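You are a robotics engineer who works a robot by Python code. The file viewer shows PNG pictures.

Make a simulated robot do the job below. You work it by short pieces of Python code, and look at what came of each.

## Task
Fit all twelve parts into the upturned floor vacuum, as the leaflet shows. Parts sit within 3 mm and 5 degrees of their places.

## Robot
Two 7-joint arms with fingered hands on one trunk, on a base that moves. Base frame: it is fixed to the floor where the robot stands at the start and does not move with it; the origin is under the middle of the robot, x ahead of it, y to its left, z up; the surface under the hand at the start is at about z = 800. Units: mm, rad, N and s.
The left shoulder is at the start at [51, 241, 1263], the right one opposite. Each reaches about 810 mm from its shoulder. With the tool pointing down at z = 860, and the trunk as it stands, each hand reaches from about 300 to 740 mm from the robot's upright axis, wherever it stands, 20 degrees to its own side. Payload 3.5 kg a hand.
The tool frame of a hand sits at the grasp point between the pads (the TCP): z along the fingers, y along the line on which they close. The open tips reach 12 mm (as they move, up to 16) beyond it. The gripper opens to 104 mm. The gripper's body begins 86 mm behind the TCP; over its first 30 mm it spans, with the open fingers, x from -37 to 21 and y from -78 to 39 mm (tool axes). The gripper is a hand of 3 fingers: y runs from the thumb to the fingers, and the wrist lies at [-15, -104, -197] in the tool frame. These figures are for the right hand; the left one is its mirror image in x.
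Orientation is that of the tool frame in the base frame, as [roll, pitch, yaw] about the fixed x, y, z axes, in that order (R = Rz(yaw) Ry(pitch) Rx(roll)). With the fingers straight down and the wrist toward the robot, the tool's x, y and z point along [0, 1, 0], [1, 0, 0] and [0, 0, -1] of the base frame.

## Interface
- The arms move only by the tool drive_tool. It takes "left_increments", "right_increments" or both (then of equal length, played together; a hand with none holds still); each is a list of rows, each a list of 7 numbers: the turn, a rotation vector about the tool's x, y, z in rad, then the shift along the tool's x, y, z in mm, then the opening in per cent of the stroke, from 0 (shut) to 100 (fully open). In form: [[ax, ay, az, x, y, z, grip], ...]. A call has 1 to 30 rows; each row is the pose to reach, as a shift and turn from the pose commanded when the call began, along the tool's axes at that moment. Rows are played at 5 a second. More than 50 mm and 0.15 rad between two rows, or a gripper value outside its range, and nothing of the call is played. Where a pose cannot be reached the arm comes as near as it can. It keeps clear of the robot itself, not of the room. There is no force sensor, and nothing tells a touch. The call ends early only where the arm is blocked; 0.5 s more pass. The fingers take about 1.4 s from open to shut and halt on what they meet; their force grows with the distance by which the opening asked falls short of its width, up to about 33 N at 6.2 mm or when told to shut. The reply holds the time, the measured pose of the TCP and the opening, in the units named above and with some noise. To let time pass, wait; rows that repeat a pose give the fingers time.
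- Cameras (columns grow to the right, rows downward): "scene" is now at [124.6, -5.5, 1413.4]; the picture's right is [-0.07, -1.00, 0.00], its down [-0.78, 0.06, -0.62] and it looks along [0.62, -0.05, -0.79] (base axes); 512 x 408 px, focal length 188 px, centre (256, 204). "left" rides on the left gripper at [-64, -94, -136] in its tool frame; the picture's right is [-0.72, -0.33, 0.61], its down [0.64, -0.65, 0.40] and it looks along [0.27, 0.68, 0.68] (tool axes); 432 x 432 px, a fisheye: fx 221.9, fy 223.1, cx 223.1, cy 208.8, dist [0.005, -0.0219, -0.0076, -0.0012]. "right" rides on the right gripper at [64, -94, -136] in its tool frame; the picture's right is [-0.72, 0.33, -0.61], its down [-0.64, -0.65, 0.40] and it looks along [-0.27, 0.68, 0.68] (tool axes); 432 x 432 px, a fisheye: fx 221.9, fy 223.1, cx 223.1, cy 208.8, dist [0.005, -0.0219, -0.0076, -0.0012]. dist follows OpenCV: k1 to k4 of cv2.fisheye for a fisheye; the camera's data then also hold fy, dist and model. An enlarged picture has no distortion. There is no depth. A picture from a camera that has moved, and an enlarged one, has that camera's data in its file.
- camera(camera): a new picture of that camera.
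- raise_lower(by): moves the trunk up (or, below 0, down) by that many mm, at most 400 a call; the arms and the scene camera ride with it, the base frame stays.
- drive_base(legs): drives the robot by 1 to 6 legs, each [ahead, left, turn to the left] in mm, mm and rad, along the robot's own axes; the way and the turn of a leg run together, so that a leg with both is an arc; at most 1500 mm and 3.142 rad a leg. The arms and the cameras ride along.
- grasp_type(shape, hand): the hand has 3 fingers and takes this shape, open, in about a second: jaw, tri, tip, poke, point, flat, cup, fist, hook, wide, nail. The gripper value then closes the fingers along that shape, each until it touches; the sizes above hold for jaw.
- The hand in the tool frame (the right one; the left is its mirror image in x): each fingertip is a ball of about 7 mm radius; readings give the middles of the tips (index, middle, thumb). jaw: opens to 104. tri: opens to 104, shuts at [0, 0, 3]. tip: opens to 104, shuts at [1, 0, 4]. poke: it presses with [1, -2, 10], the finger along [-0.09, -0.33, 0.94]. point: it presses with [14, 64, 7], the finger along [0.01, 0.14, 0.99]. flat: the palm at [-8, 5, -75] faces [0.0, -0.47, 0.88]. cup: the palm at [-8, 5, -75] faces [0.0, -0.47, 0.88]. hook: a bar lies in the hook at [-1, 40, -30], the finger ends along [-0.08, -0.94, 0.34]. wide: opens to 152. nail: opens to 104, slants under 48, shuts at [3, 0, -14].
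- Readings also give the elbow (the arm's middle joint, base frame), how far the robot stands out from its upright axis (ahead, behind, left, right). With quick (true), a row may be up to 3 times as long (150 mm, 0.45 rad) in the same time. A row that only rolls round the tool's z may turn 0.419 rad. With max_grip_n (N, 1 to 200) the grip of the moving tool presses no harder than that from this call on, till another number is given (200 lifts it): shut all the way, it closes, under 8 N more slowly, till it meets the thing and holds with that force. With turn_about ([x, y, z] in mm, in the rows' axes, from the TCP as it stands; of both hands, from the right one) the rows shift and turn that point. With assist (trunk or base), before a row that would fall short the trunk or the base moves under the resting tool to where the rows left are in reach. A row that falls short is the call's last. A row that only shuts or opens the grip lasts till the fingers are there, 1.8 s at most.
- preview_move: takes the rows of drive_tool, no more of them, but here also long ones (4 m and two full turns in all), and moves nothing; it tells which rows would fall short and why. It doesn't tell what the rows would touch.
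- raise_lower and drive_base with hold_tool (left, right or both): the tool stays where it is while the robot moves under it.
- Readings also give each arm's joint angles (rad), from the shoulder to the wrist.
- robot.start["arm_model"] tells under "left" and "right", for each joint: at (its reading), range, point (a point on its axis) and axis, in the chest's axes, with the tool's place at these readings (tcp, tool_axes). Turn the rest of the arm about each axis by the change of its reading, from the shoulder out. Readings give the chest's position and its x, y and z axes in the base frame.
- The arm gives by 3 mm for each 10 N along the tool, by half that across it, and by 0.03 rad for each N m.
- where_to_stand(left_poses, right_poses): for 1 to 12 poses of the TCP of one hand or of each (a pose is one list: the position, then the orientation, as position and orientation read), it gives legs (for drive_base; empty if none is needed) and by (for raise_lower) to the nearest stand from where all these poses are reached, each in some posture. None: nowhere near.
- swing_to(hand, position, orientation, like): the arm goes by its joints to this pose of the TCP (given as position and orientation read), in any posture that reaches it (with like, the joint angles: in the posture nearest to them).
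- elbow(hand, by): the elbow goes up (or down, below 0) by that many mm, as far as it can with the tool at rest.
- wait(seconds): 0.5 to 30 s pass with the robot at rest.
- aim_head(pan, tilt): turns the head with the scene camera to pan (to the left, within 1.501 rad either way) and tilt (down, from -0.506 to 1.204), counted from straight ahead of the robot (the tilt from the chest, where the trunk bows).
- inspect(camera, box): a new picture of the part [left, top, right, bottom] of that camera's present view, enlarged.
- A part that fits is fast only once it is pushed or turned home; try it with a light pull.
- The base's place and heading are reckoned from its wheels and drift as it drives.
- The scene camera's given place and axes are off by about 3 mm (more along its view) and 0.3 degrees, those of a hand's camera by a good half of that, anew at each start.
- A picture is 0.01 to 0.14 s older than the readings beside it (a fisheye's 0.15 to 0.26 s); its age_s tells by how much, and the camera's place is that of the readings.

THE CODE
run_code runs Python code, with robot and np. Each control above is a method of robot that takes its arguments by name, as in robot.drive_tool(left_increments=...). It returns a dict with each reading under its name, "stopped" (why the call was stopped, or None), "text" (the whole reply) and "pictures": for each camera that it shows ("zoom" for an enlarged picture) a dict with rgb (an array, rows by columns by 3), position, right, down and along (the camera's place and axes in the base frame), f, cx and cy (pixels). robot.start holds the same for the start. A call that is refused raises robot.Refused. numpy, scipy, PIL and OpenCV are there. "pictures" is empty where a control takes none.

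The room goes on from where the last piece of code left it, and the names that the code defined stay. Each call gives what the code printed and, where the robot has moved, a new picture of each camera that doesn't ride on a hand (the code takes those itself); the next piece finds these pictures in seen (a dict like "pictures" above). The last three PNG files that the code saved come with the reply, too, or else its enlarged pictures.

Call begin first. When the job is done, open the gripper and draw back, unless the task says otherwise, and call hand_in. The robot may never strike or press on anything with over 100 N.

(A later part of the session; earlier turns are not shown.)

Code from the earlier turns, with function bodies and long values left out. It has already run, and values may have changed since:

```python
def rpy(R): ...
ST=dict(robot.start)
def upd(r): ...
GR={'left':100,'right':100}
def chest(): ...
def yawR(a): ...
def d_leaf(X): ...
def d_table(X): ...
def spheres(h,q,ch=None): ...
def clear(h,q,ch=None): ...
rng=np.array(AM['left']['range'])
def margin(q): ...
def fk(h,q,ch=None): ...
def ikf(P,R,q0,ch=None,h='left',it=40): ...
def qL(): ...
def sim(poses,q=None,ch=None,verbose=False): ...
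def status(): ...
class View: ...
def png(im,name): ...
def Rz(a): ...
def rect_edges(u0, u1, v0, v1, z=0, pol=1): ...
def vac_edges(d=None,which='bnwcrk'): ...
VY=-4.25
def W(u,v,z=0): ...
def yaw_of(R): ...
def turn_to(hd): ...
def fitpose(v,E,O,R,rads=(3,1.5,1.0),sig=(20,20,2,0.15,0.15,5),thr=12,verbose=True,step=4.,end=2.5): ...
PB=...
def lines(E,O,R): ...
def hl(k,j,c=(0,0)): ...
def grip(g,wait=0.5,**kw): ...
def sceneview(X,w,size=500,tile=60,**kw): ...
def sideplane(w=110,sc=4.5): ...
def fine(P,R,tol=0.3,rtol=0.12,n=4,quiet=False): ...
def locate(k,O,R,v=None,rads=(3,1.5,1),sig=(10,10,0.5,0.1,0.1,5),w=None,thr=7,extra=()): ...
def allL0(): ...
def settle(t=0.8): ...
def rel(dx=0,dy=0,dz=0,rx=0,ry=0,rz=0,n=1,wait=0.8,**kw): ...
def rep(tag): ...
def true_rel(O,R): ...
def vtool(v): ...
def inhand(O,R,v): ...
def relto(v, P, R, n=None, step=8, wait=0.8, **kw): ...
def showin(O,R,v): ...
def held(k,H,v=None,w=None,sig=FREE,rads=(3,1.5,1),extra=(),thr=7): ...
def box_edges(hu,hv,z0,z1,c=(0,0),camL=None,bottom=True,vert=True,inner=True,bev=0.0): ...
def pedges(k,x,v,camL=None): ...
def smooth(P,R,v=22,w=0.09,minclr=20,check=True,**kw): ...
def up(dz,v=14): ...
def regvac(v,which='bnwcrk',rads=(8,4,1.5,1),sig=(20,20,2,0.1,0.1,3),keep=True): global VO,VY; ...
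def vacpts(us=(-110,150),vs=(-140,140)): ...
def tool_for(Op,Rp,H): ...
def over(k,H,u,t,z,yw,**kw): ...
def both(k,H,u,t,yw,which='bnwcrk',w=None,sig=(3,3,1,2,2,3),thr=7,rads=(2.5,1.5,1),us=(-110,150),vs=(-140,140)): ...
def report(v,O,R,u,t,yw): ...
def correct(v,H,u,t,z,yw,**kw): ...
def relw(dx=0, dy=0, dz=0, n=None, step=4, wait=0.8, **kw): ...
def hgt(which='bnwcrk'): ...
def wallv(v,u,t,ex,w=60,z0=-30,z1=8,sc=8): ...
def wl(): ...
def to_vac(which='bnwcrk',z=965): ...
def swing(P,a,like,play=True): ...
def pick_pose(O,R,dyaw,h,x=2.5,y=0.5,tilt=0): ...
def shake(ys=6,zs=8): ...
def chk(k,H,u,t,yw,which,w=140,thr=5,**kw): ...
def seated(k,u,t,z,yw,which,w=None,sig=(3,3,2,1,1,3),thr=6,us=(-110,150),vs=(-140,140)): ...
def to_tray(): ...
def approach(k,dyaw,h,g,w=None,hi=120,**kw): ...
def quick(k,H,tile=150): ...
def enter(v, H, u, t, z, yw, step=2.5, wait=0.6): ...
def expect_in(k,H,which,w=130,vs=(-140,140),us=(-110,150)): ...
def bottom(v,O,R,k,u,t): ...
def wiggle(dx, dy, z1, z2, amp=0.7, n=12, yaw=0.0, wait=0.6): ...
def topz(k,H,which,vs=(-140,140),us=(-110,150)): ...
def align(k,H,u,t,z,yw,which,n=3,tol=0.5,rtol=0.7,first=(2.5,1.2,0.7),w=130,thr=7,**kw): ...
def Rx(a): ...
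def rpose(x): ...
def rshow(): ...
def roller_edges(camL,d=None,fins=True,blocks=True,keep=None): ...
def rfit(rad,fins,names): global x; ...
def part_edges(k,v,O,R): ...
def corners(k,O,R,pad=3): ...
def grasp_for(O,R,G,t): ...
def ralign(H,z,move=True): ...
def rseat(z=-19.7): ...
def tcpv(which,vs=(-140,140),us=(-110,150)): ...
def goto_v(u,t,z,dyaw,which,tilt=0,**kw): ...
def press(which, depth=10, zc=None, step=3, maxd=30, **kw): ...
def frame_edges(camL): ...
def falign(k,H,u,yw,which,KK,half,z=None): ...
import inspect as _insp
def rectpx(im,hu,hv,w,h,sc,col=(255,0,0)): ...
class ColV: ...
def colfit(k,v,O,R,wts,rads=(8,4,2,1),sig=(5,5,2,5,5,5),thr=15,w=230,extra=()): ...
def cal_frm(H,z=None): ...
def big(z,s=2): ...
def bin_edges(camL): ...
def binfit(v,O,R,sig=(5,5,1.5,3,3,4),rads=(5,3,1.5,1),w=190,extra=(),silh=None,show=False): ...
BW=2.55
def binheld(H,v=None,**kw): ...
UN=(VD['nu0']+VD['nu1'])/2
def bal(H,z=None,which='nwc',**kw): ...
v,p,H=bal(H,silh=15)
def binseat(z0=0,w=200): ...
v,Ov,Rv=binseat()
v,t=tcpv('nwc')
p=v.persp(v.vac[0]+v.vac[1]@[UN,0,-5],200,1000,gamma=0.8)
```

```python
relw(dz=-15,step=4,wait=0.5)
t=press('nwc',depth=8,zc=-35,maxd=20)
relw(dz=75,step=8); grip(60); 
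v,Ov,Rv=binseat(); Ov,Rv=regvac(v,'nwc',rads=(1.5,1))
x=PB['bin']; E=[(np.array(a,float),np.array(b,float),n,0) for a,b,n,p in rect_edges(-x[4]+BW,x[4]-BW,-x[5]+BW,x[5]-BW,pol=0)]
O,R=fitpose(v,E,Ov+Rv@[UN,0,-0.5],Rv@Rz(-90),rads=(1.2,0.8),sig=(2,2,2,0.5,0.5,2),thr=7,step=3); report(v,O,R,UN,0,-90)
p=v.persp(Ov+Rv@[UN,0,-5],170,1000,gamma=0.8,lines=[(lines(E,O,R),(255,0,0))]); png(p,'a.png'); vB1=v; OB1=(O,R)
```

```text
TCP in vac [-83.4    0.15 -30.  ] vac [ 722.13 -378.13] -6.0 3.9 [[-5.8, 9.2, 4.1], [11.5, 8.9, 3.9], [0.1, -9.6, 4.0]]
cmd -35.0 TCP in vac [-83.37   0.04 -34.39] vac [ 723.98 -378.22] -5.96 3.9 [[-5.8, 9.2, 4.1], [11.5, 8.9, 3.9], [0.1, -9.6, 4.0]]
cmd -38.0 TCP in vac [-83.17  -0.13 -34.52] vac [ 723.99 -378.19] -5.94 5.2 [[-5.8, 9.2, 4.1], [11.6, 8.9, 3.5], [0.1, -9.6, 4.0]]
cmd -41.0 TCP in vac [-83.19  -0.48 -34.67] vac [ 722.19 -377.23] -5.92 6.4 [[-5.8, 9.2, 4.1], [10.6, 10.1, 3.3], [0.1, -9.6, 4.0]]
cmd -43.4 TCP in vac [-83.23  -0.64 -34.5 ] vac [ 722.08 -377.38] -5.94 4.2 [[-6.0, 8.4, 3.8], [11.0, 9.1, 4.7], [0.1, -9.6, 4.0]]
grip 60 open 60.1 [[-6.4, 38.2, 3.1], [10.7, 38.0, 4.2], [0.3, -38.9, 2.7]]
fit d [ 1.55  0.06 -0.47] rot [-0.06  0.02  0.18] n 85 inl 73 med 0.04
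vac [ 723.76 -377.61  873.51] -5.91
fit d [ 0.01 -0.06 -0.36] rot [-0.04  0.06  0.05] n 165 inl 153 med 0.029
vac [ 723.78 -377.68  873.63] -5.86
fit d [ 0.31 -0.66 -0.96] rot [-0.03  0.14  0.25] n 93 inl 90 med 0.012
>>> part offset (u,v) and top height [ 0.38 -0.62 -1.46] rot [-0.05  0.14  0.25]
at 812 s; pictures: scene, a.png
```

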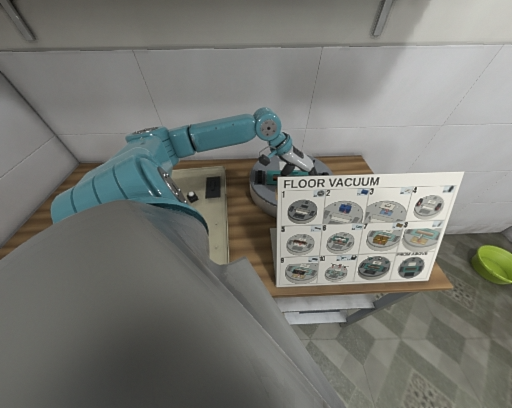

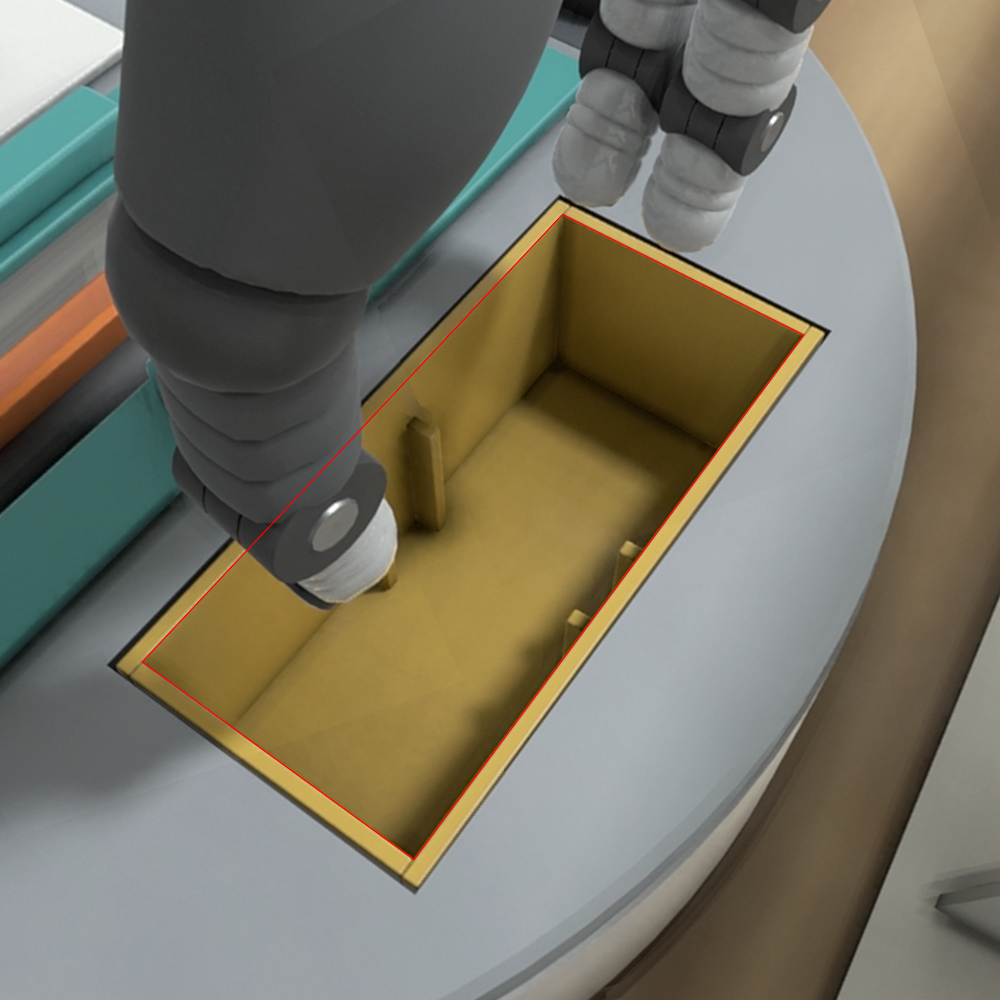

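```python
relw(dz=45,step=10,wait=0.5)
smooth([690,-330,970],-96)
to_tray()
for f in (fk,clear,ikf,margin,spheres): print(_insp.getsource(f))
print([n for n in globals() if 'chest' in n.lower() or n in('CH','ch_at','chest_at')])
```

```text
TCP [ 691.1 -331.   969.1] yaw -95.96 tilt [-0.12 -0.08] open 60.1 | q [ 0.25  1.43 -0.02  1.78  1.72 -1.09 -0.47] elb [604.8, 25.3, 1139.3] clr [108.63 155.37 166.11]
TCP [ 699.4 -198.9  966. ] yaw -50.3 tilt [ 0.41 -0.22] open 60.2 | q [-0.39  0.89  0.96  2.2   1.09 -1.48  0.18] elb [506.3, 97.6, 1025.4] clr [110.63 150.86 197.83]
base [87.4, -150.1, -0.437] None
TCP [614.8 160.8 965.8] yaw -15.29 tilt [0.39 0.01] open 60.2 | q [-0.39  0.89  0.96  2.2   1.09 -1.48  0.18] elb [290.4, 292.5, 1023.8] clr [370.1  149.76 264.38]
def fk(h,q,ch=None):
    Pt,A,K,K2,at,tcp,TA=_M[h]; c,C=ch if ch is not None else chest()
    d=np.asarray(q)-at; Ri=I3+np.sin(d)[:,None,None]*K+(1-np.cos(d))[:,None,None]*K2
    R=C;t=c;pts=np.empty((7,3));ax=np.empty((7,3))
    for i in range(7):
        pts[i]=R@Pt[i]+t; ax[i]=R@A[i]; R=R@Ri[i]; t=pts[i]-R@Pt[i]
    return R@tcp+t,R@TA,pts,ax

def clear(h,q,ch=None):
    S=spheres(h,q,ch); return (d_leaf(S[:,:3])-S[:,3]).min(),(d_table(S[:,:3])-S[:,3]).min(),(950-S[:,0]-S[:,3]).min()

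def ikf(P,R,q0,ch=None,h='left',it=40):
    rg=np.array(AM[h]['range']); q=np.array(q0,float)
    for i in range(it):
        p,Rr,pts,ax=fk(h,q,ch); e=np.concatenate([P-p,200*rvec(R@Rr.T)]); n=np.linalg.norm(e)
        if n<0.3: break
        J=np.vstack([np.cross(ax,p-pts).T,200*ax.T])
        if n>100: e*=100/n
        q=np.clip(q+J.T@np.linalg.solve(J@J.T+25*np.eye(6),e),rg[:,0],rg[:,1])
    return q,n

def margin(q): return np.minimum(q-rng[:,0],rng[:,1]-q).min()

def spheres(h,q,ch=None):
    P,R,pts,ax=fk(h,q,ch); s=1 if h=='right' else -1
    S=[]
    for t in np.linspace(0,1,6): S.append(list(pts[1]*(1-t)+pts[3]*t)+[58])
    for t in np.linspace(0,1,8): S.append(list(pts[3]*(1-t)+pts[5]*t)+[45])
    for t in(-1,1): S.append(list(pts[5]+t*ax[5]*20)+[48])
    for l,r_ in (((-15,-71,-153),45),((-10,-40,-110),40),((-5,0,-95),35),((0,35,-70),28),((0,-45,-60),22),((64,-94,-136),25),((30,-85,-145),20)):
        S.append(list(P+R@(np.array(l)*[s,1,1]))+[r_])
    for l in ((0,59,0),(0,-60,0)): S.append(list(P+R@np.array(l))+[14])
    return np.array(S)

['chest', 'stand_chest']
at 821 s; pictures: scene
```

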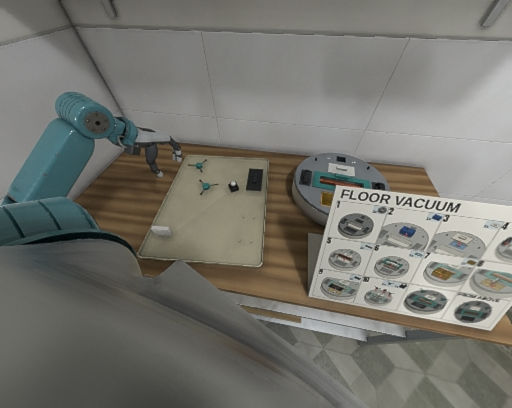

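```python
print(rng)
F=np.array(PB['fil'][:3])
c0,C0=chest(); B0=np.array([*ST['robot x, y, heading'][:2],0]); h0=np.degrees(ST['robot x, y, heading'][2])
def ch_turn(hd,dz=0): Rr=Rz(hd-h0); return (B0+Rr@(c0-B0)+[0,0,dz],Rr@C0)
for hd in(-25,-15,-5,5):
    ch=ch_turn(hd); q,w,e=sim([(F+[0,0,110],yawR(5)),(F+[0,0,-4],yawR(5))],ch=ch); print(hd,q,w,round(e,1),fk('left',q,ch)[2][3])
```

```text
[[-1.15  2.97]
 [-0.4   2.57]
 [-2.57  2.57]
 [ 0.03  2.51]
 [-2.86  2.86]
 [-2.01  2.01]
 [-3.    3.  ]]
-25 [-0.63  0.12  0.9   2.51  0.62 -1.29  0.12] [360.78  23.57 281.6    0.  ] 63.4 [ 98.28 171.73 957.11]
-15 [-0.6   0.49  0.58  2.49  0.5  -1.28  0.43] [360.53  24.15 338.09   0.  ] 56.2 [103.87 253.29 974.68]
-5 [-0.38  0.89  0.19  2.43  0.45 -1.25  0.75] [360.53  24.15 398.35   0.  ] 27.5 [ 129.2   324.33 1006.86]
5 [ 0.22  1.08 -0.46  2.32  0.47 -1.23  0.92] [360.54  24.15 405.03   0.05] 0.2 [ 149.55  355.59 1029.95]
at 821 s; pictures: none, as the robot has not moved
```

```python
def ch_mv(hd,dz=0,dx=0,dy=0): c,C=ch_turn(hd,dz); return (c+[dx,dy,0],C)
for hd,dz,dx,dy in((5,0,0,0),(15,0,0,0),(5,70,0,0),(15,70,0,0),(-5,70,0,0),(-25,70,-135,63),(-25,0,-135,63),(-25,140,0,0),(0,0,-86,0)):
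    ch=ch_mv(hd,dz,dx,dy); p0,Ra=fk('left',qL(),ch)[:2]
    q1,w1,e1=sim([(F+[0,0,110],yawR(5))],ch=ch); q,w,e=sim([(F+[0,0,-4],yawR(5))],q=q1,ch=ch); print(hd,dz,dx,dy,'|',q1,round(w1[3],2),round(e1,1),'|',q,round(w[3],2),round(e,1),fk('left',q,ch)[2][3])
print(robot.where_to_stand(left_poses=[[*map(float,F+[0,0,z]),*map(float,rpy(yawR(5)))] for z in(-4,110)])['text'])
```

```text
5 0 0 0 | [ 0.48  1.16 -0.33  2.46  0.82 -1.51  0.92] 0.05 0.2 | [ 0.22  1.08 -0.46  2.32  0.47 -1.23  0.92] 0.06 0.0 [ 149.55  355.59 1029.95]
15 0 0 0 | [ 0.78  0.84 -0.58  2.31  0.74 -1.64  0.76] 0.11 0.3 | [ 0.52  0.84 -0.69  2.18  0.48 -1.32  0.74] 0.21 0.0 [134.62 328.24 988.34]
5 70 0 0 | [ 0.18  0.93 -0.2   2.39  0.56 -1.45  0.74] 0.1 0.0 | [ 0.02  0.81 -0.33  2.15  0.3  -1.13  0.7 ] 0.15 0.0 [ 117.03  305.45 1035.46]
15 70 0 0 | [ 0.52  0.76 -0.52  2.25  0.53 -1.5   0.65] 0.14 0.0 | [ 0.34  0.71 -0.61  2.02  0.33 -1.17  0.62] 0.29 0.0 [ 111.59  292.96 1019.67]
-5 70 0 0 | [-0.3   0.84  0.31  2.51  0.57 -1.44  0.66] 0.0 0.0 | [-0.36  0.68  0.1   2.25  0.3  -1.1   0.59] 0.04 0.0 [ 105.81  280.17 1034.06]
-25 70 -135 63 | [-0.33  0.81  0.51  2.33  0.55 -1.47  0.74] 0.18 0.0 | [-0.35  0.67  0.28  2.1   0.31 -1.14  0.72] 0.21 0.0 [ 119.7   310.57 1033.73]
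-25 0 -135 63 | [-0.31  0.98  0.66  2.4   0.77 -1.61  0.83] 0.11 0.0 | [-0.4   0.82  0.4   2.26  0.46 -1.31  0.81] 0.13 0.0 [140.78 340.13 998.7 ]
-25 140 0 0 | [-0.7   0.15  0.8   2.45  0.56 -1.15  0.18] 0.06 0.0 | [-0.62  0.07  0.63  2.1   0.44 -0.83  0.04] 0.11 0.0 [  93.64  150.32 1088.55]
0 0 -86 0 | [ 0.62  1.08 -0.38  2.22  0.8  -1.5   0.81] 0.23 0.3 | [ 0.39  1.01 -0.48  2.09  0.54 -1.22  0.83] 0.31 0.0 [ 135.96  336.76 1020.43]
legs: [[0.0, -75.0, 0.0]]
by: 0.0
at 821 s; pictures: scene
```

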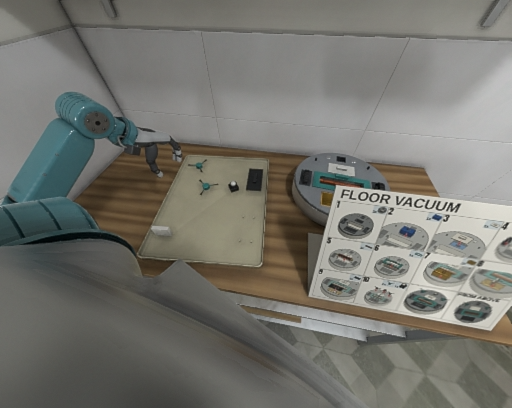

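```python
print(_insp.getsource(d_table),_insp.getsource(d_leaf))
qR=np.array(ST['right_joint angles'])
qs,w,e=sim([(np.array([620,-60,965.]),yawR(-25))],verbose=True); print(w,e)
for hd,dx in((-25,0),(-12,0),(0,0),(0,-80)):
    ch=ch_mv(hd,0,dx,0); S=spheres('left',qs,ch); SR=spheres('right',qR,ch)
    print(hd,dx,'L',np.round(clear('left',qs,ch)),'ymax',round((S[:,1]+S[:,3]).max()),fk('left',qs,ch)[0],'R',np.round(clear('right',qR,ch)),round((SR[:,0]+SR[:,3]).max()))
print(sim([(F+[0,0,110],yawR(5)),(F+[0,0,-4],yawR(5))],q=qs,ch=ch,verbose=True))
```

```text
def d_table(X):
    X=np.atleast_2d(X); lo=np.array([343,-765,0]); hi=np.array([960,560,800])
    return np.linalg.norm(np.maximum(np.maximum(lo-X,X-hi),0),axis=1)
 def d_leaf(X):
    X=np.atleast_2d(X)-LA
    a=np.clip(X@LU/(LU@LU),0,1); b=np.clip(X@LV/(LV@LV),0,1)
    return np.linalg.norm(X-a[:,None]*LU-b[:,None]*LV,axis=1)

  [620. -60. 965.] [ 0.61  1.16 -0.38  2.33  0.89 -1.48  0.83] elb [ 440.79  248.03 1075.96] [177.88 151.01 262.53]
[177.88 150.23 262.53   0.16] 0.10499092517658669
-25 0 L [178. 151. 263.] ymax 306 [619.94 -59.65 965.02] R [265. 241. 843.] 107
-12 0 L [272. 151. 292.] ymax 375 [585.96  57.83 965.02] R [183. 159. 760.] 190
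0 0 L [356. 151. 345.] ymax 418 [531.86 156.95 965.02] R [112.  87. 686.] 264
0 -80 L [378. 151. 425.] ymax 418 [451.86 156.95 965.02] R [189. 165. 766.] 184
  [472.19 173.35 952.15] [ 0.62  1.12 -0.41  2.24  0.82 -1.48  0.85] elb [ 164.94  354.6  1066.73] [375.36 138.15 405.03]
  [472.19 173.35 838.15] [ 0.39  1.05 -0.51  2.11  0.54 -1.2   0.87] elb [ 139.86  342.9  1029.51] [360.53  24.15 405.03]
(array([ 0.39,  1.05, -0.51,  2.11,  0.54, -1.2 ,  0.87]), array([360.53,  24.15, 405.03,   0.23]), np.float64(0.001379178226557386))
at 821 s; pictures: none, as the robot has not moved
```

```python
grip(35)
smooth([620,-60,965],-25,v=30); turn_to(0)
r=upd(robot.drive_base(legs=[[-80,0,0]])); print(r['stopped'],ST['robot x, y, heading']); upd(robot.aim_head(pan=0.3,tilt=1.0)); status()
smooth(F+[0,0,70],5,v=25); settle()
O=F.copy(); R=Rz(PB['fil'][3]); v=View(corners('fil',O,R),tile=70)
png(v.persp(O+[0,0,-15],130,1000,gamma=1.0,lines=[(lines(part_edges('fil',v,O,R),O,R),(255,0,0))]),'a.png')
```

```text
grip 35 open 37.4 [[-6.4, 25.4, 4.0], [11.1, 25.1, 3.5], [0.0, -26.2, 2.3]]
TCP [621.  -59.8 966.4] yaw -24.8 tilt [-0.03  0.14] open 37.1 | q [ 0.58  1.13 -0.34  2.33  0.88 -1.5   0.81] elb [440.9, 247.2, 1068.9] clr [177.8  150.36 261.66]
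base [87.5, -150.4, 0.004] None
TCP [532.9 157.4 964.9] yaw -0.05 tilt [-0.03  0.  ] open 37.1 | q [ 0.58  1.13 -0.34  2.33  0.88 -1.5   0.81] elb [240.7, 359.0, 1070.1] clr [356.49 151.23 345.46]
None [9.1, -153.2, -0.002]
TCP [451.1 157.3 965.6] yaw 0.07 tilt [-0.03 -0.  ] open 37.1 | q [ 0.58  1.13 -0.34  2.33  0.88 -1.5   0.81] elb [159.6, 357.6, 1068.4] clr [378.03 151.2  424.69]
TCP [472.1 173.2 912.5] yaw 4.82 tilt [-0.14 -0.13] open 37.1 | q [ 0.49  1.08 -0.39  2.21  0.72 -1.4   0.83] elb [155.4, 349.3, 1048.8] clr [369.21  98.19 404.43]
at 833 s; pictures: scene, a.png
```

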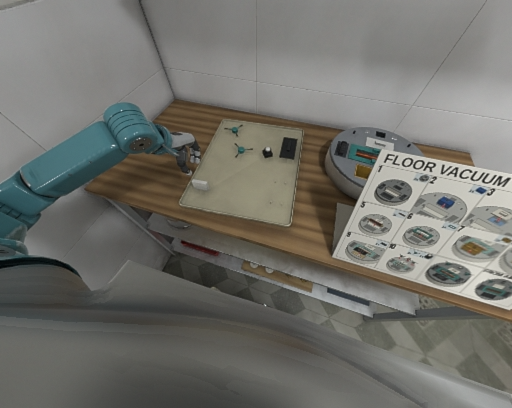

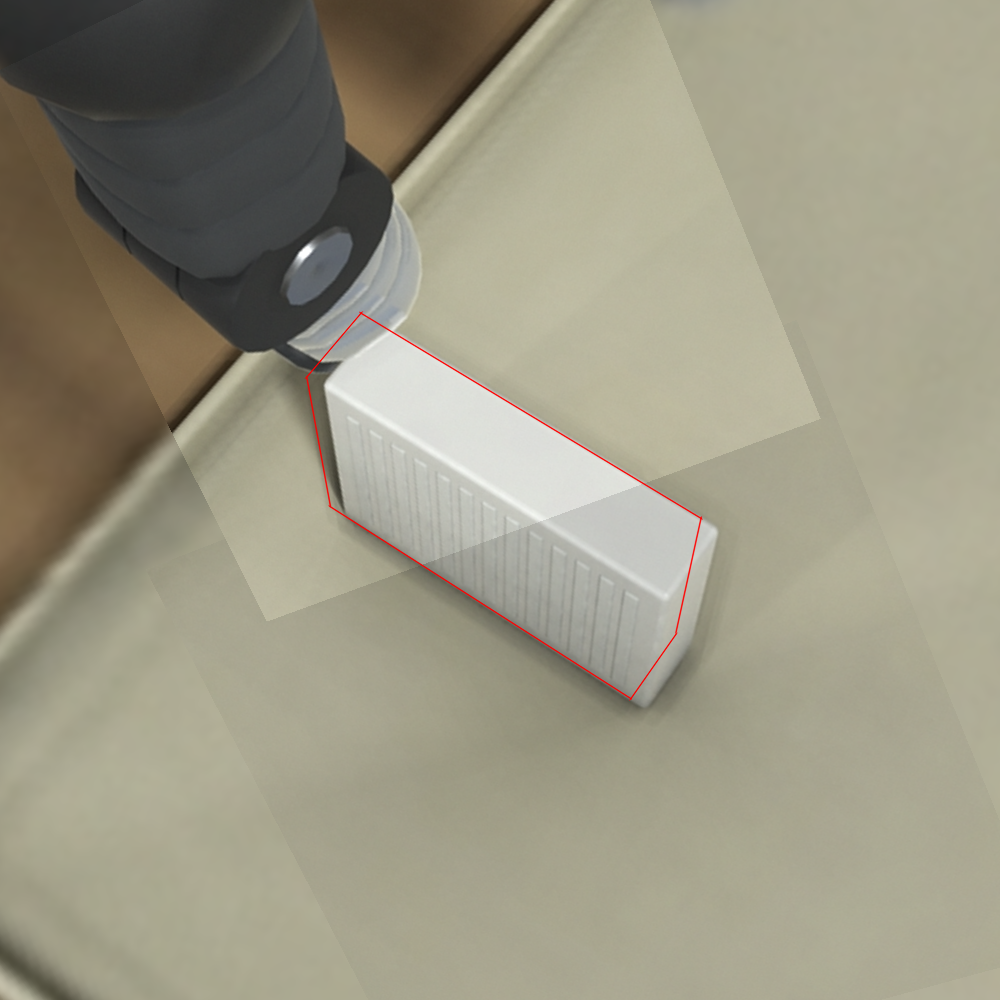

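```python
v1=v
v,O1,R1,p=locate('fil',O+R@[0,-2.3,0],R,v=v1,rads=(1.5,1,0.8),sig=(5,5,1,0.1,0.1,4),w=110); png(p,'a.png')
smooth([610,185,905],5,v=25); settle()
v=View(corners('fil',O1,R1),tile=70)
v,O1b,R1b,p=locate('fil',O1,R1,v=v,rads=(2,1.2,0.8),sig=(5,5,1,0.1,0.1,4),w=110); png(p,'b.png')
```

```text
fit d [ 0.1  -0.18 -0.05] rot [-0.    0.03 -0.41] n 63 inl 62 med 0.032
fil at [472.49 170.88 842.1 ] yaw 4.46 tilt [0.03 0.  ]
TCP [612.6 185.5 905.4] yaw 5.34 tilt [0.37 0.09] open 37.1 | q [ 0.89  0.75 -0.55  1.6   0.65 -1.33  0.52] elb [251.7, 285.5, 1029.9] clr [364.87  90.64 265.2 ]
fit d [ 0.85 -0.24  0.29] rot [ 0.   -0.04  0.07] n 61 inl 61 med 0.047
fil at [473.33 170.64 842.39] yaw 4.53 tilt [-0.02 -0.  ]
at 837 s; pictures: scene, a.png, b.png
```

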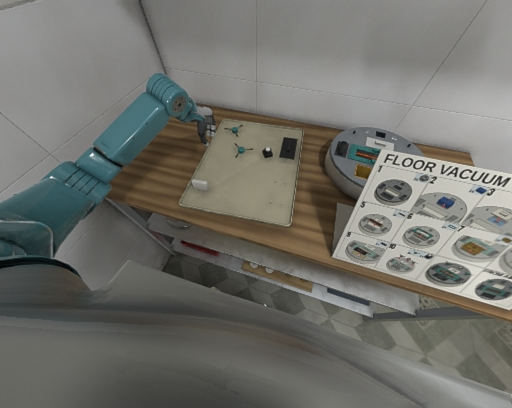

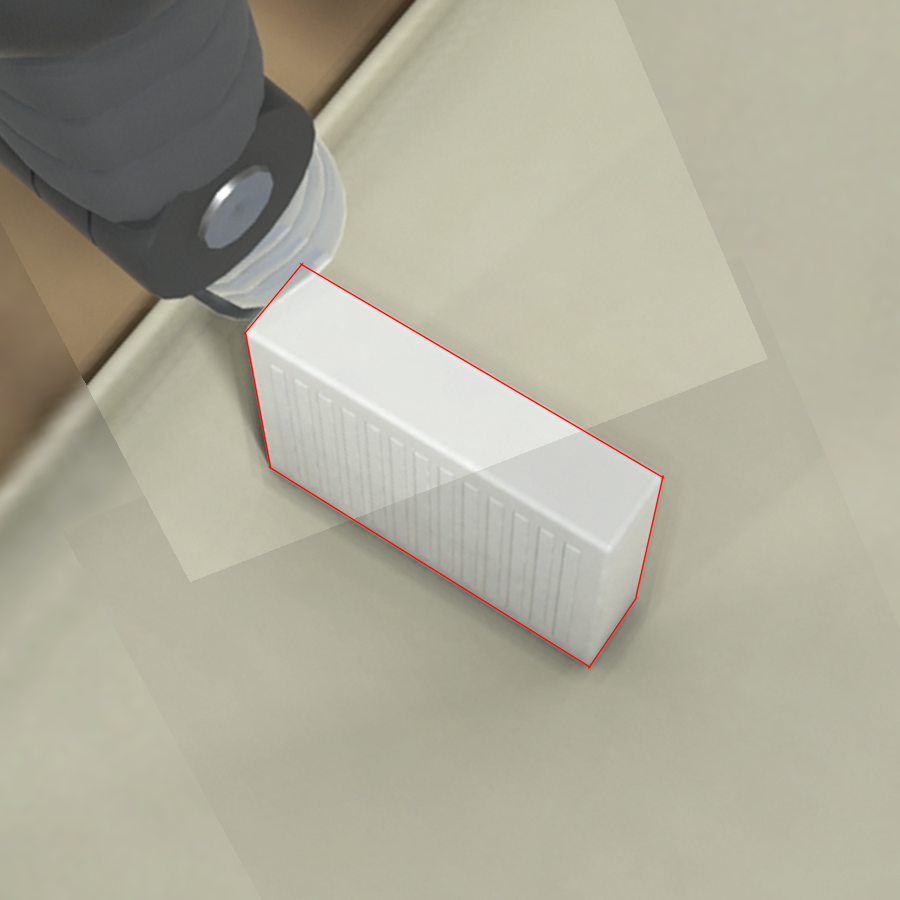

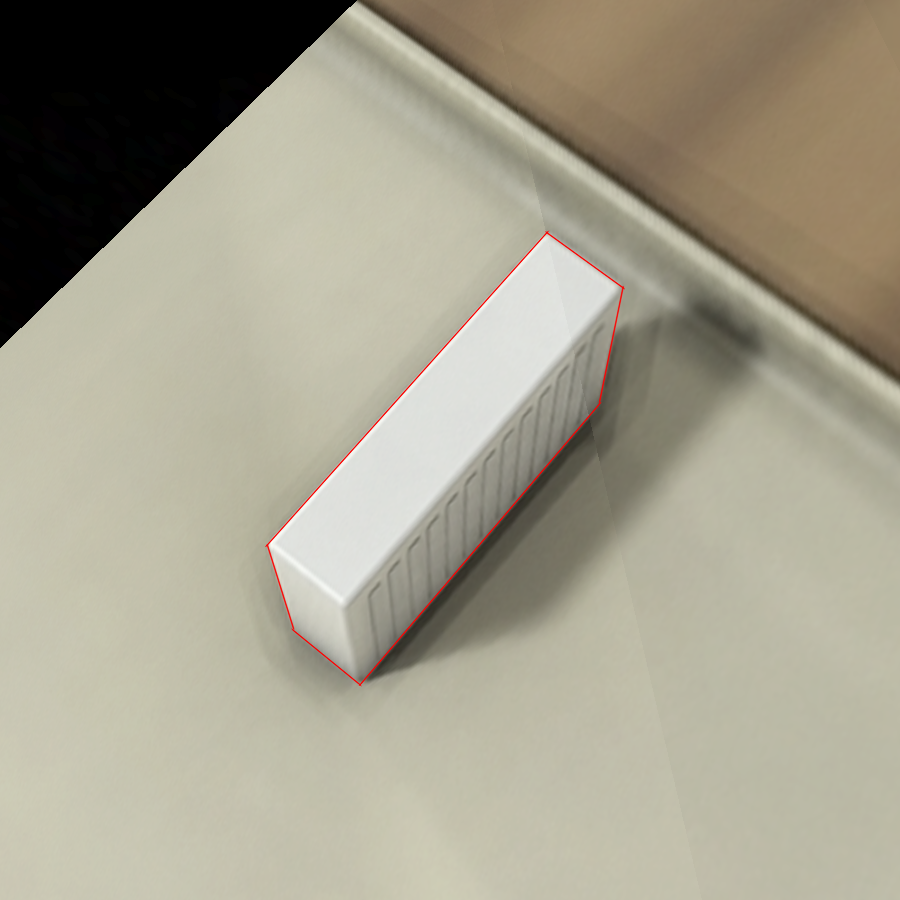

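```python
smooth(*pick_pose(O1,R1,0,60,x=2.5,y=-0.3),v=25); grip(28); smooth(*pick_pose(O1,R1,0,20,x=2.5,y=-0.3)); settle()
v,O2,R2,p=locate('fil',O1,R1,rads=(2.5,1.5,1),sig=(5,5,1,0.1,0.1,4),w=110); showin(O2,R2,v); png(p,'a.png')
relto(v,*pick_pose(O2,R2,0,-6,x=2.5,y=-0.3),step=5)
v,O3,R3,p=locate('fil',O2,R2,rads=(2,1.2,1),sig=(3,3,1,0.1,0.1,4),w=110); showin(O3,R3,v); png(p,'b.png')
```

```text
TCP [471.1 170.2 901.6] yaw 4.25 tilt [0.03 0.06] open 37.1 | q [ 0.47  1.07 -0.41  2.21  0.68 -1.38  0.84] elb [153.0, 348.1, 1042.8] clr [365.71  88.59 405.02]
grip 28 open 28.5 [[-5.7, 20.7, 4.4], [10.9, 21.7, 4.6], [0.1, -23.1, 3.1]]
TCP [472.8 167.6 861.8] yaw 4.25 tilt [0.03 0.06] open 28.5 | q [ 0.4   1.03 -0.45  2.15  0.58 -1.29  0.84] elb [145.0, 338.6, 1026.2] clr [358.25  47.95 403.34]
fit d [-0.55 -1.51 -0.6 ] rot [ 0.01 -0.02  0.2 ] n 45 inl 42 med 0.026
fil at [471.94 169.37 841.51] yaw 4.66 tilt [ 0.01 -0.01]
in hand [ 3.72  0.1  20.02] z-axis [0.02 0.09] x-axis yaw 89.75
rel [ 1.22  0.4  26.02] [ 0.07 -0.03 -0.25]
fit d [1.04 0.94 1.01] rot [-0.    0.02 -0.49] n 39 inl 38 med 0.03
fil at [472.98 170.31 842.51] yaw 4.17 tilt [ 0.03 -0.01]
in hand [ 2.37 -0.46 -5.56] z-axis [ 0.04 -0.14] x-axis yaw 90.41
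at 845 s; pictures: scene, a.png, b.png
```

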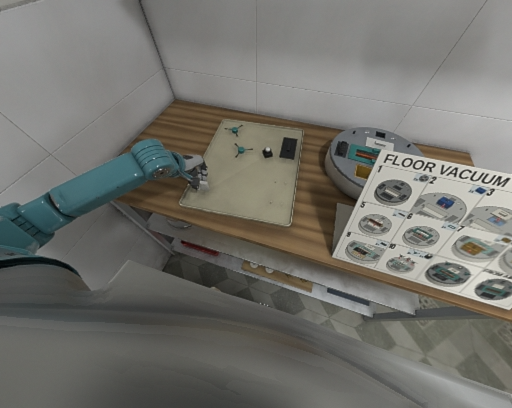

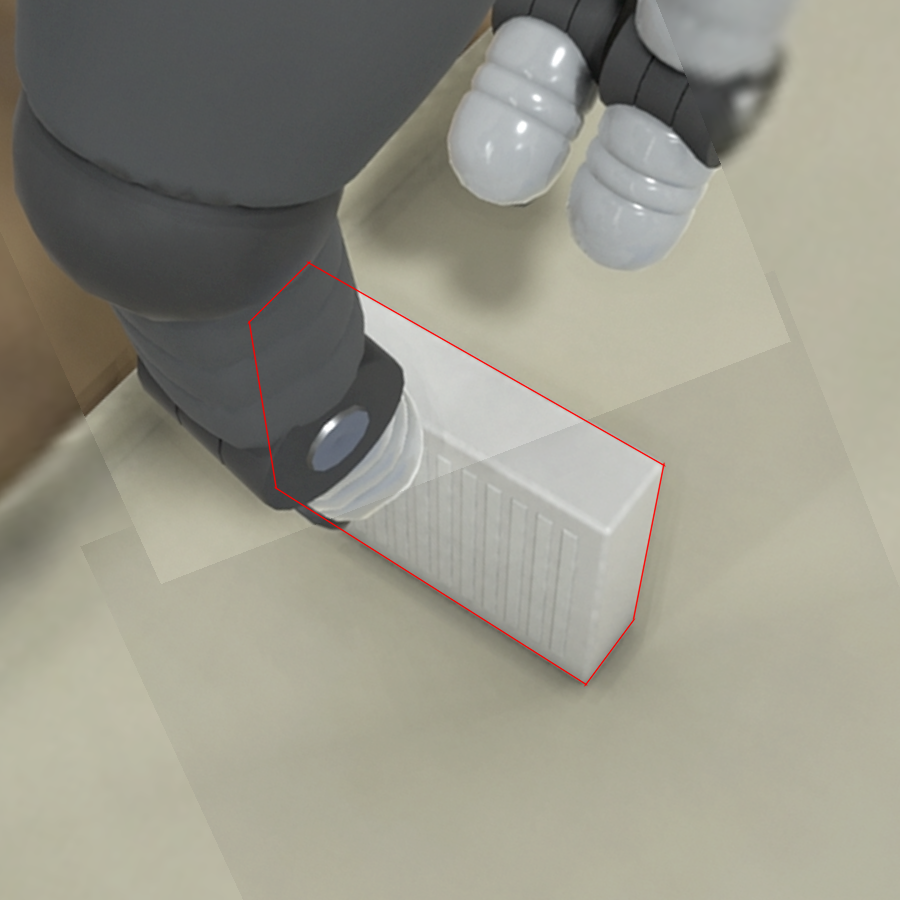

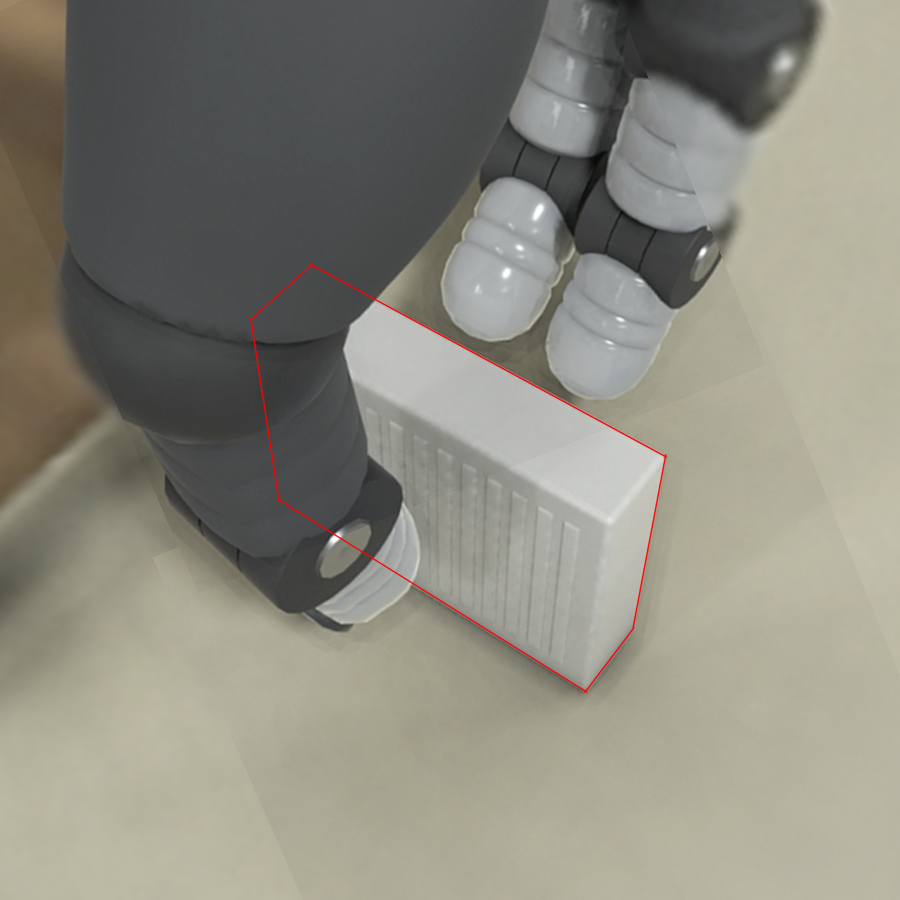

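```python
H=showin(O3,R3,v)
grip(15,wait=0.5,max_grip_n=8); grip(0,wait=0.8,max_grip_n=8)
KF=dict(w=110,rads=(2,1.2,0.8),sig=(1,2,0.5,4,4,4),thr=6)
v,O,R,p,H=held('fil',H,**KF); png(p,'a.png')
rel(dz=-5,n=2,wait=1.0); shake(ys=3,zs=4)
v,O,R,p,H=held('fil',H,**KF); png(p,'b.png')
```

```text
in hand [ 2.37 -0.46 -5.56] z-axis [ 0.04 -0.14] x-axis yaw 90.41
grip 15 open 16.4 [[-6.0, 14.3, 4.1], [11.5, 14.4, 3.8], [-0.6, -15.3, 3.2]]
grip 0 open 8.2 [[-5.0, 10.9, 3.8], [10.6, 9.9, 3.2], [-0.3, -13.0, 3.4]]
fit d [0.77 0.07 0.09] rot [0.24 0.55 4.01] n 48 inl 44 med 0.031
fil at [473.75 170.39 842.6 ] yaw 8.18 tilt [ 0.58 -0.22]
in hand [ 2.38  0.31 -5.65] z-axis [-0.22  0.4 ] x-axis yaw 86.4
8.2 [[-5.0, 10.9, 3.8], [10.6, 9.9, 3.2], [-0.3, -13.0, 3.4]]
fit d [ 0.11 -0.09 -0.15] rot [-1.88  1.07  0.61] n 46 inl 44 med 0.029
fil at [473.75 169.83 848.8 ] yaw 8.83 tilt [1.78 1.71]
in hand [ 2.27  0.41 -5.5 ] z-axis [1.58 1.61] x-axis yaw 85.83
7.5 [[-5.0, 10.9, 3.8], [11.1, 8.5, 4.0], [-0.9, -12.8, 2.5]]
at 856 s; pictures: scene, a.png, b.png
```

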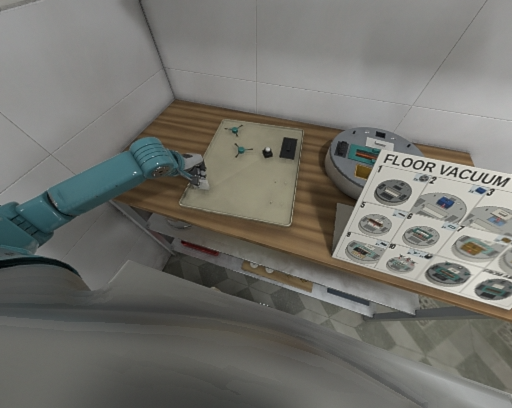

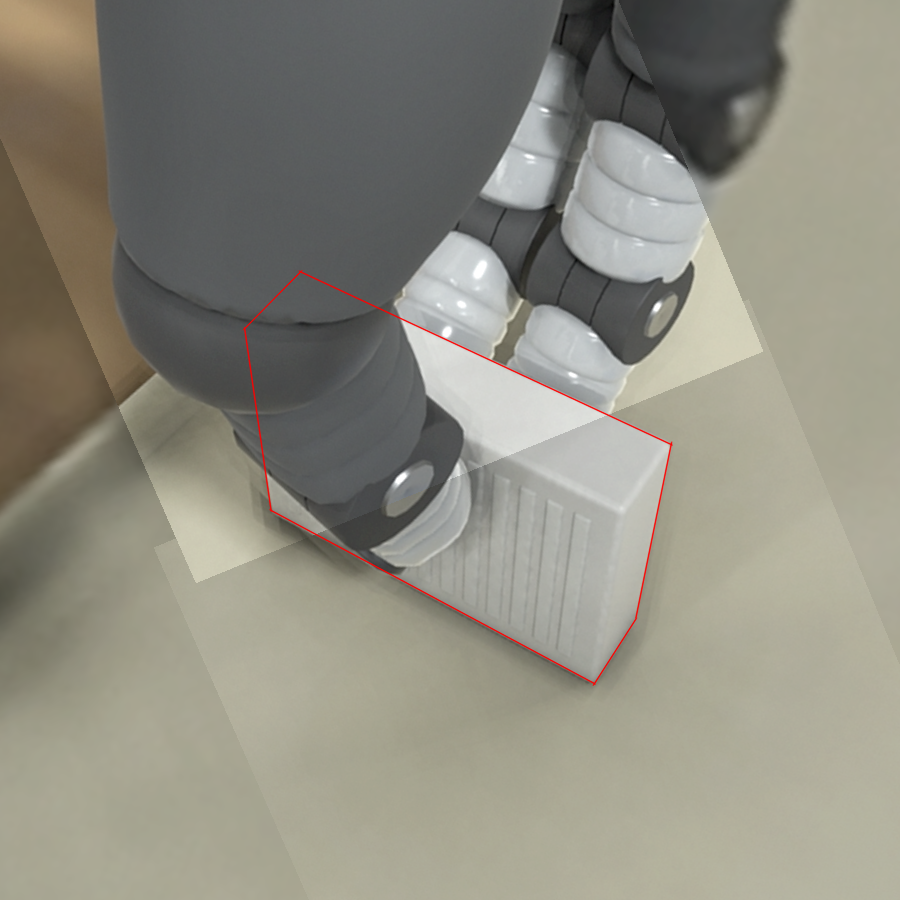

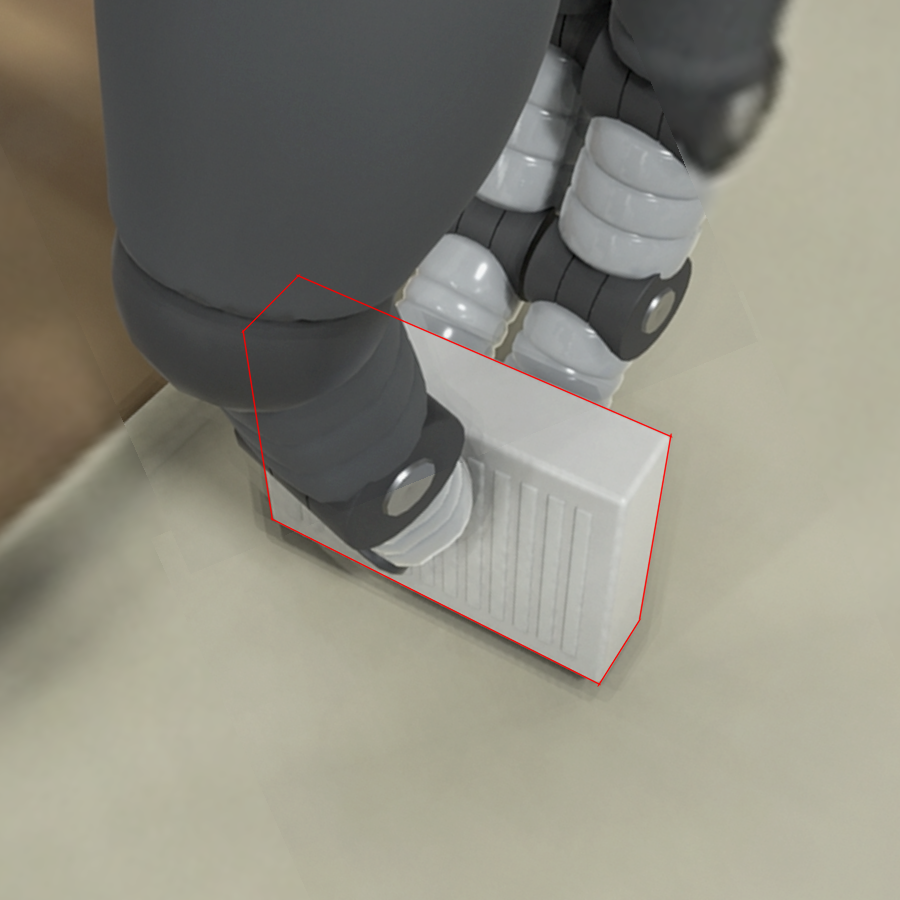

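```python
settle(3); v,O,R,p,H=held('fil',H,**KF)
up(100,v=20); smooth([455,157,965],0)
x_,y_,_=ST['robot x, y, heading']; r=upd(robot.drive_base(legs=[[86.5-x_,-151-y_,0]])); print(r['stopped'],ST['robot x, y, heading'])
turn_to(-25)
v,O,R,p,H=held('fil',H,**KF)
v=to_vac('nwc',z=965)
v,O,R,p,H=held('fil',H,**KF); png(p,'a.png')
```

```text
fit d [0.64 0.28 0.05] rot [-0.38  1.7  -0.51] n 49 inl 47 med 0.015
fil at [474.37 170.12 848.84] yaw 8.32 tilt [3.5  2.06]
in hand [ 2.5   1.07 -5.55] z-axis [1.79 3.35] x-axis yaw 86.35
8.5 [[-6.0, 11.0, 3.9], [10.8, 9.7, 5.0], [-1.0, -11.9, 1.5]]
TCP [473.4 167.9 942. ] yaw 4.54 tilt [-0.27  0.04] open 8.7 | q [ 0.57  1.06 -0.37  2.24  0.77 -1.5   0.82] elb [167.5, 347.4, 1050.8] clr [369.63 128.38 403.55]
TCP [454.9 157.9 965.5] yaw 0.13 tilt [-0.03  0.17] open 8.2 | q [ 0.58  1.11 -0.33  2.32  0.87 -1.51  0.8 ] elb [163.4, 354.7, 1061.6] clr [377.65 151.67 421.72]
None [82.7, -150.6, -0.001]
base [82.7, -149.2, -0.431] None
TCP [620.4 -54.2 963.5] yaw -24.45 tilt [-0.06  0.09] open 8.2 | q [ 0.58  1.11 -0.33  2.32  0.86 -1.52  0.8 ] elb [437.0, 246.3, 1065.0] clr [181.26 150.34 261.12]
fit d [0.11 0.17 0.01] rot [ 0.2  -0.02  0.02] n 47 inl 45 med 0.017
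fil at [622.91 -52.78 970.45] yaw -20.79 tilt [ 3.79 -0.09]
in hand [ 2.7   1.1  -5.57] z-axis [1.6  3.41] x-axis yaw 86.33
8.2 [[-6.5, 9.9, 4.1], [10.8, 10.2, 3.5], [0.5, -11.8, 1.8]]
TCP [618.8 155.8 965.8] yaw -15.23 tilt [0.2  0.18] open 9.1 | q [-0.38  0.93  0.91  2.2   1.08 -1.47  0.23] elb [297.8, 298.6, 1031.6] clr [371.24 151.96 260.4 ]
base [84.3, -150.1, -1.039] None
TCP [ 695.9 -202.7  965.3] yaw -49.89 tilt [0.23 0.08] open 8.5 | q [-0.38  0.93  0.91  2.2   1.08 -1.47  0.24] elb [511.6, 100.4, 1029.4] clr [104.77 151.4  201.46]
fit d [-0.62  5.67 -0.52] rot [ 0.05 -0.03  0.31] n 197 inl 166 med 0.088
vac [ 723.16 -372.01  873.46] -5.54
fit d [ 0.13 -0.03 -0.03] rot [-0.05  0.47 -0.37] n 47 inl 45 med 0.023
fil at [ 698.38 -202.14  970.93] yaw -46.49 tilt [ 3.59 -1.64]
in hand [ 2.78  1.21 -5.53] z-axis [1.97 3.68] x-axis yaw 86.72
8.5 [[-6.5, 9.9, 4.1], [11.3, 9.0, 4.7], [-0.6, -12.3, 2.0]]
at 873 s; pictures: scene, a.png
```

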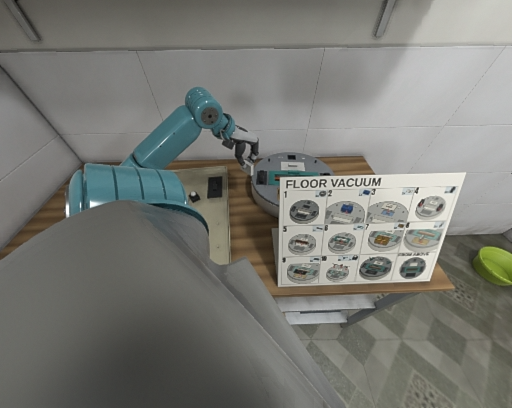

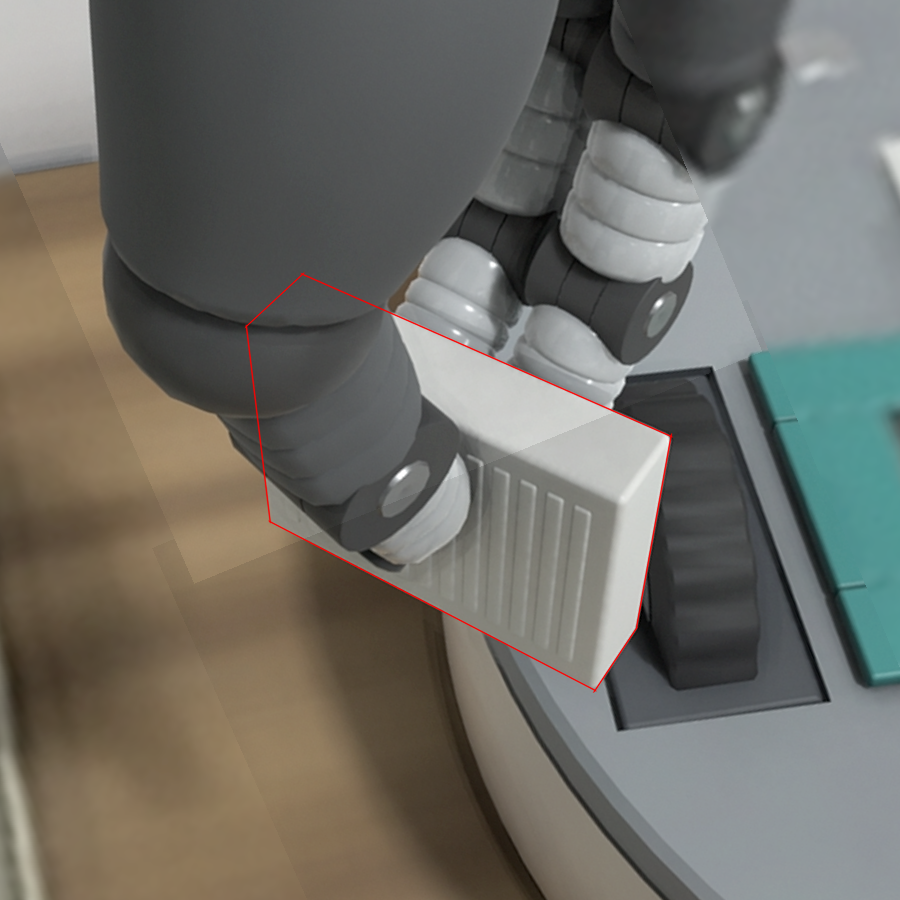

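```python
P1=tool_for(W(UN,0,95),Rz(VY-90),H); P2=tool_for(W(UN,0,48),Rz(VY-90),H); P3=tool_for(W(UN,0,-9),Rz(VY-90),H)
print(sim([(np.array([690,-325,965.]),P1[1]),P1,P2,P3],verbose=True))
smooth([690,-325,965],P1[1]); smooth(*P1); settle()
v=View(vacpts(),tile=130); regvac(v,'nwc',rads=(3,1.5,1))
over('fil',H,UN,0,48,-90); settle()
def fal(H,z=None,du=0,dv=0,**kw):
    v=View(); p_,Rt=vtool(v); v.add(corners('fil',p_+Rt@H[0],Rt@H[1]),80); v.add(corners('bin',W(UN,0,0),Rz(VY-90)),100); v.add(vacpts(),150); Ov,Rv=regvac(v,'nwc',rads=(2,1.2,1))
    x=PB['bin']; E=[(np.array(a,float),np.array(b,float),n,0) for a,b,n,p in rect_edges(-x[4]+BW,x[4]-BW,-x[5]+BW,x[5]-BW,pol=0)]
    Ob,Rb=fitpose(v,E,Ov+Rv@[UN,0,-0.7],Rv@Rz(-90),rads=(1.2,0.8),sig=(2,2,0.1,0.05,0.05,1),thr=7,step=3); print('bin',Rv.T@(Ob-Ov)-[UN,0,0],yaw_of(Rb)-yaw_of(Rv)+90)
    K=dict(KF); K.update(w=130); K.update(kw)
    v,O,R,p,H=held('fil',H,v=v,extra=[(lines(E,Ob,Rb),(0,255,0))],**K); e,er=report(v,O,R,UN,0,-90)
    print('bottom',Rv.T@(O+R@[0,0,-37]-Ov)-[UN,0,0])
    if z is not None: correct(v,H,UN+du,dv,z,-90,wait=0.6)
    return v,p,H
v,p,H=fal(H); png(p,'a.png')
```

```text
[ 690. -325.  965.] [ 0.1   1.39  0.12  1.79  1.74 -1.05 -0.58] elb [ 596.19   40.65 1127.81] [112.75 147.15 167.63]
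  [ 640.82 -363.02  963.29] [ 0.4   1.33 -0.17  1.93  1.57 -1.05 -0.34] elb [ 601.81   20.22 1112.96] [ 54.01 145.44 215.27]
  [ 640.82 -363.02  916.29] [ 0.31  1.28 -0.2   1.91  1.51 -0.96 -0.39] elb [ 596.4    21.72 1095.83] [ 50.86  98.43 215.48]
  [ 640.82 -363.02  859.29] [ 0.26  1.2  -0.26  1.84  1.44 -0.87 -0.46] elb [ 587.34   18.77 1068.28] [ 75.72  41.43 215.9 ]
(array([ 0.26,  1.2 , -0.26,  1.84,  1.44, -0.87, -0.46]), array([ 48.66,  41.43, 167.63,   0.33]), np.float64(0.2490039186721293))
TCP [ 691.1 -326.   966.4] yaw -98.88 tilt [ 1.19 -3.93] open 9.3 | q [ 0.13  1.36  0.13  1.78  1.72 -1.09 -0.58] elb [596.9, 39.2, 1120.6] clr [113.86 147.98 166.49]
TCP [ 640.8 -363.   961.2] yaw -98.96 tilt [ 1.73 -3.78] open 9.1 | q [ 0.38  1.32 -0.14  1.94  1.55 -1.06 -0.34] elb [601.0, 22.0, 1109.1] clr [ 52.99 145.05 216.52]
fit d [ 0.72 -2.05  0.62] rot [-0.08  0.05 -0.1 ] n 164 inl 149 med 0.05
vac [ 723.88 -374.06  874.6 ] -5.64
TCP [ 641.5 -363.   918.7] yaw -99.02 tilt [ 1.53 -3.92] open 7.6 | q [ 0.31  1.26 -0.17  1.91  1.49 -0.98 -0.38] elb [593.9, 20.3, 1089.0] clr [ 49.44 100.11 216.27]
fit d [-0.43  0.24 -0.96] rot [ 0.02 -0.01  0.06] n 151 inl 134 med 0.05
vac [ 723.44 -373.82  873.02] -5.59
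fit d [ 0.15 -0.43 -0.06] rot [0.01 0.   0.33] n 79 inl 76 med 0.035
bin [ 0.19 -0.41 -0.76] 0.3259196934801878
fit d [ 0.03  0.32 -0.13] rot [-2.09 -1.16 -0.29] n 49 inl 45 med 0.019
fil at [ 643.33 -364.06  922.31] yaw -95.87 tilt [-1.42  1.98]
in hand [ 2.75  0.88 -5.42] z-axis [0.51 1.8 ] x-axis yaw 86.96
7.6 [[-6.5, 9.9, 4.1], [11.3, 9.0, 4.7], [0.8, -12.9, 2.8]]
>>> part offset (u,v) and top height [-0.39  1.93 49.3 ] rot [-1.85 -1.6  -0.25]
bottom [ 0.64  0.73 12.33]
at 880 s; pictures: scene, a.png
```

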